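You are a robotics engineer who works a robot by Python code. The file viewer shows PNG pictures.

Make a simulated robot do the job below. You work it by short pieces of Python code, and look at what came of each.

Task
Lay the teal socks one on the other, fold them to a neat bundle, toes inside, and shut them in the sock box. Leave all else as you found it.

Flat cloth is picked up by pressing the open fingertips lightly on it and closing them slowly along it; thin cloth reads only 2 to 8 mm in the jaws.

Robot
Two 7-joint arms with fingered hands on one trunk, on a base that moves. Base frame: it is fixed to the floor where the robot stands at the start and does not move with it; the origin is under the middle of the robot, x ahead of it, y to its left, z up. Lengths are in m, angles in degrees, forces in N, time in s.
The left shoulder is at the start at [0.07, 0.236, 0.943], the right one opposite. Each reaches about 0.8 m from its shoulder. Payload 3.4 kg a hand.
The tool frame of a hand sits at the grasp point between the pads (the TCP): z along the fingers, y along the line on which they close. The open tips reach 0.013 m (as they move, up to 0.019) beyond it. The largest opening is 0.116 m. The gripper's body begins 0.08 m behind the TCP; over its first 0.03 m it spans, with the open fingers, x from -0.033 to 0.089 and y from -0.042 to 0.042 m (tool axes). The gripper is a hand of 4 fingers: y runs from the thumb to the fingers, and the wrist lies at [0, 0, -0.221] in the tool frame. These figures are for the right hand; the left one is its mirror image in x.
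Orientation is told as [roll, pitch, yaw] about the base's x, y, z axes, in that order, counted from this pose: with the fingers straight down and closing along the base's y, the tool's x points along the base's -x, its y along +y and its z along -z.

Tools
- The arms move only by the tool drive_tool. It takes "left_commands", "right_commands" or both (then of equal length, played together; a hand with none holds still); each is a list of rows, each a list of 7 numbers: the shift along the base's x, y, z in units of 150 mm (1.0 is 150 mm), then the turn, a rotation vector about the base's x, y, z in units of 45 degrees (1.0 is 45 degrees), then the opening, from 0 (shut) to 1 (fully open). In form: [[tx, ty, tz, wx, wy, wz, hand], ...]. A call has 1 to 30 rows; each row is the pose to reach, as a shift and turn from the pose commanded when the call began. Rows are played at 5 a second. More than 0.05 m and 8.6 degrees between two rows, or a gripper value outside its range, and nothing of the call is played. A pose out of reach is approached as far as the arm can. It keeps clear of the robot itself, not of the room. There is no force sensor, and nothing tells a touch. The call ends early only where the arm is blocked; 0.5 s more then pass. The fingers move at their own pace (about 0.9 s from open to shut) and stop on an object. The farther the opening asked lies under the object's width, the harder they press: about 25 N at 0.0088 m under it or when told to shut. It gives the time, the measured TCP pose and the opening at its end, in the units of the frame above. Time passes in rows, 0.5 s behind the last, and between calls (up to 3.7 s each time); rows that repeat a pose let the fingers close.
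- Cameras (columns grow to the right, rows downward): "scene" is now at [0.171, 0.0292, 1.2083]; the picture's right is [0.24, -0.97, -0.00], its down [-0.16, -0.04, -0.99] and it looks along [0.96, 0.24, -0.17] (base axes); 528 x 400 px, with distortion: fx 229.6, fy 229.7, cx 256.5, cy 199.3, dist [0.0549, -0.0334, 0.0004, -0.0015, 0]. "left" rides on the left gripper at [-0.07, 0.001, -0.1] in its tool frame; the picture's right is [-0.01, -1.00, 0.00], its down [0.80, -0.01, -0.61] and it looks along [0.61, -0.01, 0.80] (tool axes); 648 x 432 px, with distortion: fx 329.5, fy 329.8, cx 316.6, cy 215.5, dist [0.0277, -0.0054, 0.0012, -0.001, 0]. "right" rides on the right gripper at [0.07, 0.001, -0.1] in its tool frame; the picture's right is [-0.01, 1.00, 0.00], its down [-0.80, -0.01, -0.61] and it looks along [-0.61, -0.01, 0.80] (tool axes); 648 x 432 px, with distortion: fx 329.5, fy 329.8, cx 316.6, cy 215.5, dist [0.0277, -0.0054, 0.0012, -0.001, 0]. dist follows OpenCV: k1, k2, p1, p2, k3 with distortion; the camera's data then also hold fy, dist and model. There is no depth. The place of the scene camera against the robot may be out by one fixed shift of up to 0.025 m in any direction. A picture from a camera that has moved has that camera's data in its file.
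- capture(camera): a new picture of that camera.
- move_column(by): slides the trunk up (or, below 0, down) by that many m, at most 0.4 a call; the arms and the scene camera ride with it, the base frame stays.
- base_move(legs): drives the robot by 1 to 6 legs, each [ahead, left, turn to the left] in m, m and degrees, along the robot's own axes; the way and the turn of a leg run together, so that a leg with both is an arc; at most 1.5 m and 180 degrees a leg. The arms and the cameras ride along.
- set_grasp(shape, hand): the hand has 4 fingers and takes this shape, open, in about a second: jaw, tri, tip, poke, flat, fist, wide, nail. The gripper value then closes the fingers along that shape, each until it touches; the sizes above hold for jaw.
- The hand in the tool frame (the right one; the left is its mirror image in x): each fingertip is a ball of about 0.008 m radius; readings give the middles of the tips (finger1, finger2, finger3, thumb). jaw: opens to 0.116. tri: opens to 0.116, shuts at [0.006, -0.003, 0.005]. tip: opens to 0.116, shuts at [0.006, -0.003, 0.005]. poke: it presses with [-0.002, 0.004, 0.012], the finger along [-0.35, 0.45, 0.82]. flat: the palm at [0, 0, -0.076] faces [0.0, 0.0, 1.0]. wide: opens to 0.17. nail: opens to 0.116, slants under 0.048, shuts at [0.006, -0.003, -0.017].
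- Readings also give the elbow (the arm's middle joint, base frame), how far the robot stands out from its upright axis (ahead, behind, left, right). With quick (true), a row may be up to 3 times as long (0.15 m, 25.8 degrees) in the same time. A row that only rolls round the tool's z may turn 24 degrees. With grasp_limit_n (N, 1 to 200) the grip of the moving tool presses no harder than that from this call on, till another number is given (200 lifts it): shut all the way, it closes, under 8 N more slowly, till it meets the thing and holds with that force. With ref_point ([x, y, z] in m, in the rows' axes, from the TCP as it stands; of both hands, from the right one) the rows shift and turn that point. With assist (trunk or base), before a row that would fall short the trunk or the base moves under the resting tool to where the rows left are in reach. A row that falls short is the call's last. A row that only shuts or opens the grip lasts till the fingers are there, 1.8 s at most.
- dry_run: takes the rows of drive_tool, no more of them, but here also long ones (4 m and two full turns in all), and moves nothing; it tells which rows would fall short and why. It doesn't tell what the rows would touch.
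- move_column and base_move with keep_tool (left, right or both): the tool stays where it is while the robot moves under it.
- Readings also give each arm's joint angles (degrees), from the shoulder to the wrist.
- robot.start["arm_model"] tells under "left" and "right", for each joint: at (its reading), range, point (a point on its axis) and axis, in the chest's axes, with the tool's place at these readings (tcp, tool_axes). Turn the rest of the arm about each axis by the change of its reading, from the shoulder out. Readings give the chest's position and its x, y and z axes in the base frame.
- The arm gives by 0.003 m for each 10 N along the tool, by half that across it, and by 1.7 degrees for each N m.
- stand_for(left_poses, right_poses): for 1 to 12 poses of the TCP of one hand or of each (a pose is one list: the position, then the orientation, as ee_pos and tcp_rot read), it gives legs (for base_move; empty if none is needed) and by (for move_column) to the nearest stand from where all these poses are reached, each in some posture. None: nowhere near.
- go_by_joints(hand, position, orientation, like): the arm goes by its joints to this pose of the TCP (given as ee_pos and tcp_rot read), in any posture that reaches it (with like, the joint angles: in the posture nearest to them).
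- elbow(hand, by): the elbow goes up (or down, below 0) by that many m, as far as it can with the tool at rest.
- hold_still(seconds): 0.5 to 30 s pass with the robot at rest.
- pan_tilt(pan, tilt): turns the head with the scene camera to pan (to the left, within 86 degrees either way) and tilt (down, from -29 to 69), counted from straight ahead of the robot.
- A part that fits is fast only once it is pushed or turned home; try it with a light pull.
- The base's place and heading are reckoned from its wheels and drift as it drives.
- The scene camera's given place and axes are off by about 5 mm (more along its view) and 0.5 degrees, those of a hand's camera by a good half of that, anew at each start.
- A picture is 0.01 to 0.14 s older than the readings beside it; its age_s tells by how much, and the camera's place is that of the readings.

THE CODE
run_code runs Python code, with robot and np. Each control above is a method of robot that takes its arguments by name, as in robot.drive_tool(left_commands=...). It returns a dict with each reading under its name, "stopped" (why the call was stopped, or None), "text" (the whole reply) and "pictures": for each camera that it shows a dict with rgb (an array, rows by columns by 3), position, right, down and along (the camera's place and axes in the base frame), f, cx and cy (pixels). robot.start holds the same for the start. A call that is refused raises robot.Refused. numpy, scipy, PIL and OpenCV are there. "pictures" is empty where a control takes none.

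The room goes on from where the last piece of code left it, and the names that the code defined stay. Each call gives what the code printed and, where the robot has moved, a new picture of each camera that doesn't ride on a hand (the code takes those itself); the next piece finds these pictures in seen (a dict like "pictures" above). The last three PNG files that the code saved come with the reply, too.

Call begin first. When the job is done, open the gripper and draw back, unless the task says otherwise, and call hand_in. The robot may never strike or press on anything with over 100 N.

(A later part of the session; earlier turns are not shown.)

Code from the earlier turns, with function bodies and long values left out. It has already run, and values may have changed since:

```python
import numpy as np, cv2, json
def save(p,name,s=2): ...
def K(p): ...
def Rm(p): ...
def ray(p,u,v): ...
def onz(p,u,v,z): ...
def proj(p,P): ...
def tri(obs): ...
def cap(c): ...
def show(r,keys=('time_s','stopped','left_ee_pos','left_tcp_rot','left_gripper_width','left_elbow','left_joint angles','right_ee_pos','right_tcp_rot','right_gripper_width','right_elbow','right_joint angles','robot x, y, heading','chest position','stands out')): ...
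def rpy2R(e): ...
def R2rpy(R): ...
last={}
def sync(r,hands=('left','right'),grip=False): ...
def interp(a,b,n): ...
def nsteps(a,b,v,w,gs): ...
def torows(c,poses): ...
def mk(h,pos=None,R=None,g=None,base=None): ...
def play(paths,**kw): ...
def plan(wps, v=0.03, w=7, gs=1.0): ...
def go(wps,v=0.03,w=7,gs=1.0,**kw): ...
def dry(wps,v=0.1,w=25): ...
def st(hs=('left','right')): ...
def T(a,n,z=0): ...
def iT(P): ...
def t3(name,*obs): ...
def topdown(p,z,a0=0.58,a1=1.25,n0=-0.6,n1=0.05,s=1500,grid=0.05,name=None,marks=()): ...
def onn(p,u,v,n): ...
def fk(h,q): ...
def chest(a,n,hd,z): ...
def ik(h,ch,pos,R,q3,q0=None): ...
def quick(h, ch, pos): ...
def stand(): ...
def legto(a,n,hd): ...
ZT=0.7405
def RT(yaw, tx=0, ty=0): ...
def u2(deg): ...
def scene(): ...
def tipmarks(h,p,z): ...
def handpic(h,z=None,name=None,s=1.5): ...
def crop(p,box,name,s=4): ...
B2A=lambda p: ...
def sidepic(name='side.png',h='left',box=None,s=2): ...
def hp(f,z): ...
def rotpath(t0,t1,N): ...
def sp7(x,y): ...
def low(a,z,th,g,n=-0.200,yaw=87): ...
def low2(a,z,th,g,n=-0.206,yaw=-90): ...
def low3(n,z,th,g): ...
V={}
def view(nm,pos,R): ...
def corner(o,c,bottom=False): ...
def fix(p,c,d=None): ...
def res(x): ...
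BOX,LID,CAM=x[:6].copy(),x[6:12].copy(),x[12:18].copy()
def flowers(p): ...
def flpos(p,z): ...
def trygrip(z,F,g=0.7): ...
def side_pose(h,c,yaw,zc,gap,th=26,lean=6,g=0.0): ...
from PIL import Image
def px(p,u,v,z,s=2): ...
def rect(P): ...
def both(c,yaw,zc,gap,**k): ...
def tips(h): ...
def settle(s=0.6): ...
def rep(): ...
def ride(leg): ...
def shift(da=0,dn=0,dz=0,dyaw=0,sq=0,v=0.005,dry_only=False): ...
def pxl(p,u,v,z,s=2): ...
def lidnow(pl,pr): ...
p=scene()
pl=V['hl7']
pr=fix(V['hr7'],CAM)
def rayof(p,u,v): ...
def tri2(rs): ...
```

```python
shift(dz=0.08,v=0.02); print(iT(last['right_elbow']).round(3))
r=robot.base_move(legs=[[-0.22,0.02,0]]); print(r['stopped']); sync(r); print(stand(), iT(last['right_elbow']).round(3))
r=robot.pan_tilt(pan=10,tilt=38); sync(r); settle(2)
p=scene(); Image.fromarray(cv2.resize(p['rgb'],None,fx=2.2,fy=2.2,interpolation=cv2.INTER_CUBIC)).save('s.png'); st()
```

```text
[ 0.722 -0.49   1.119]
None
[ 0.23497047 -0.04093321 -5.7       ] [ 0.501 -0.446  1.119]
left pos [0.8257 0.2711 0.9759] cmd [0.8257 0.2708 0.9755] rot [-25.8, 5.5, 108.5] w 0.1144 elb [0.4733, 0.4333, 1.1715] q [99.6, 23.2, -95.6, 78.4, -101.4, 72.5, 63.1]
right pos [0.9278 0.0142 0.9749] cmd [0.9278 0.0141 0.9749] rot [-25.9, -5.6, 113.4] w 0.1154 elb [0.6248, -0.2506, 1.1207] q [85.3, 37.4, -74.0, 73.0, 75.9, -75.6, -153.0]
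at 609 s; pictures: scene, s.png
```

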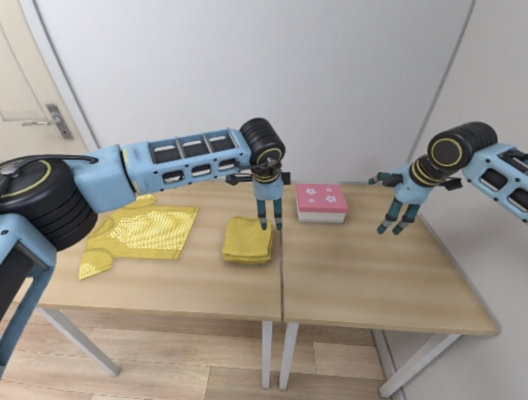

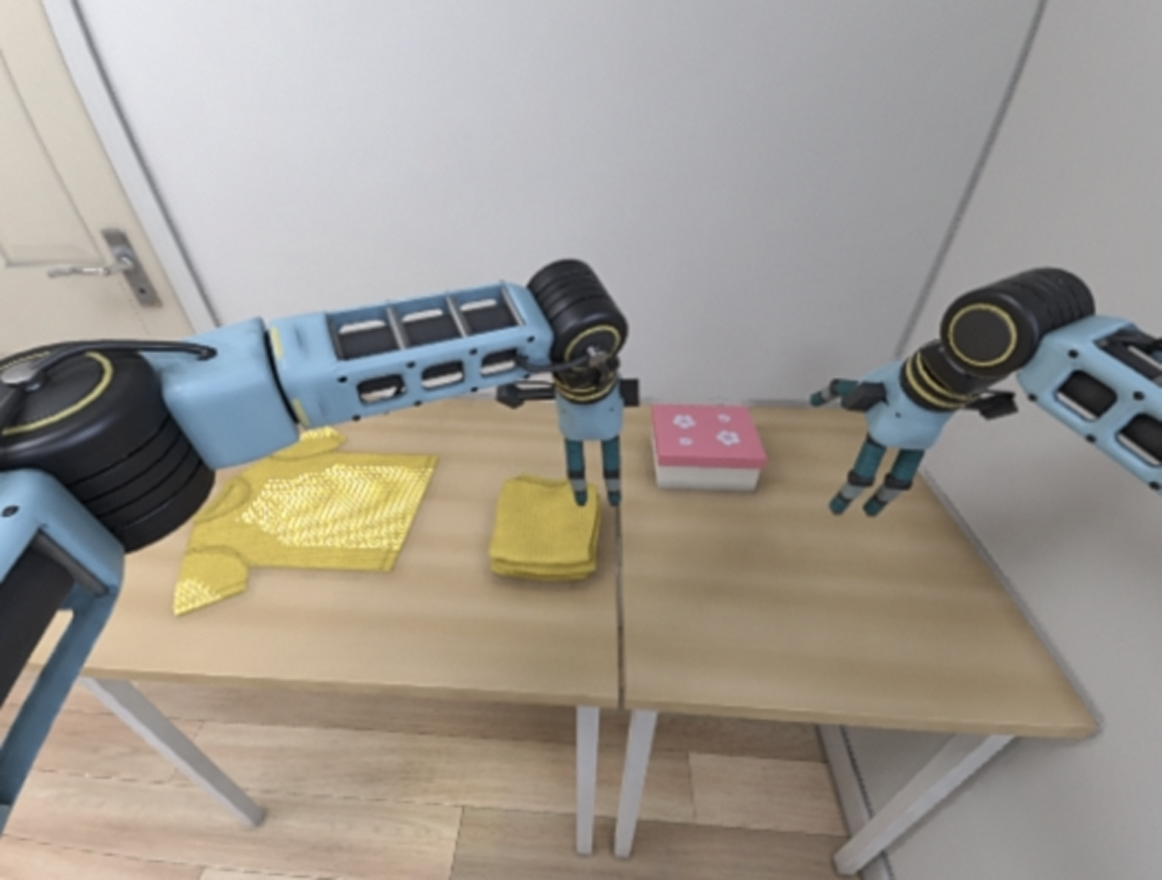

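Request:
hand_in()

```text
Handed in.
```

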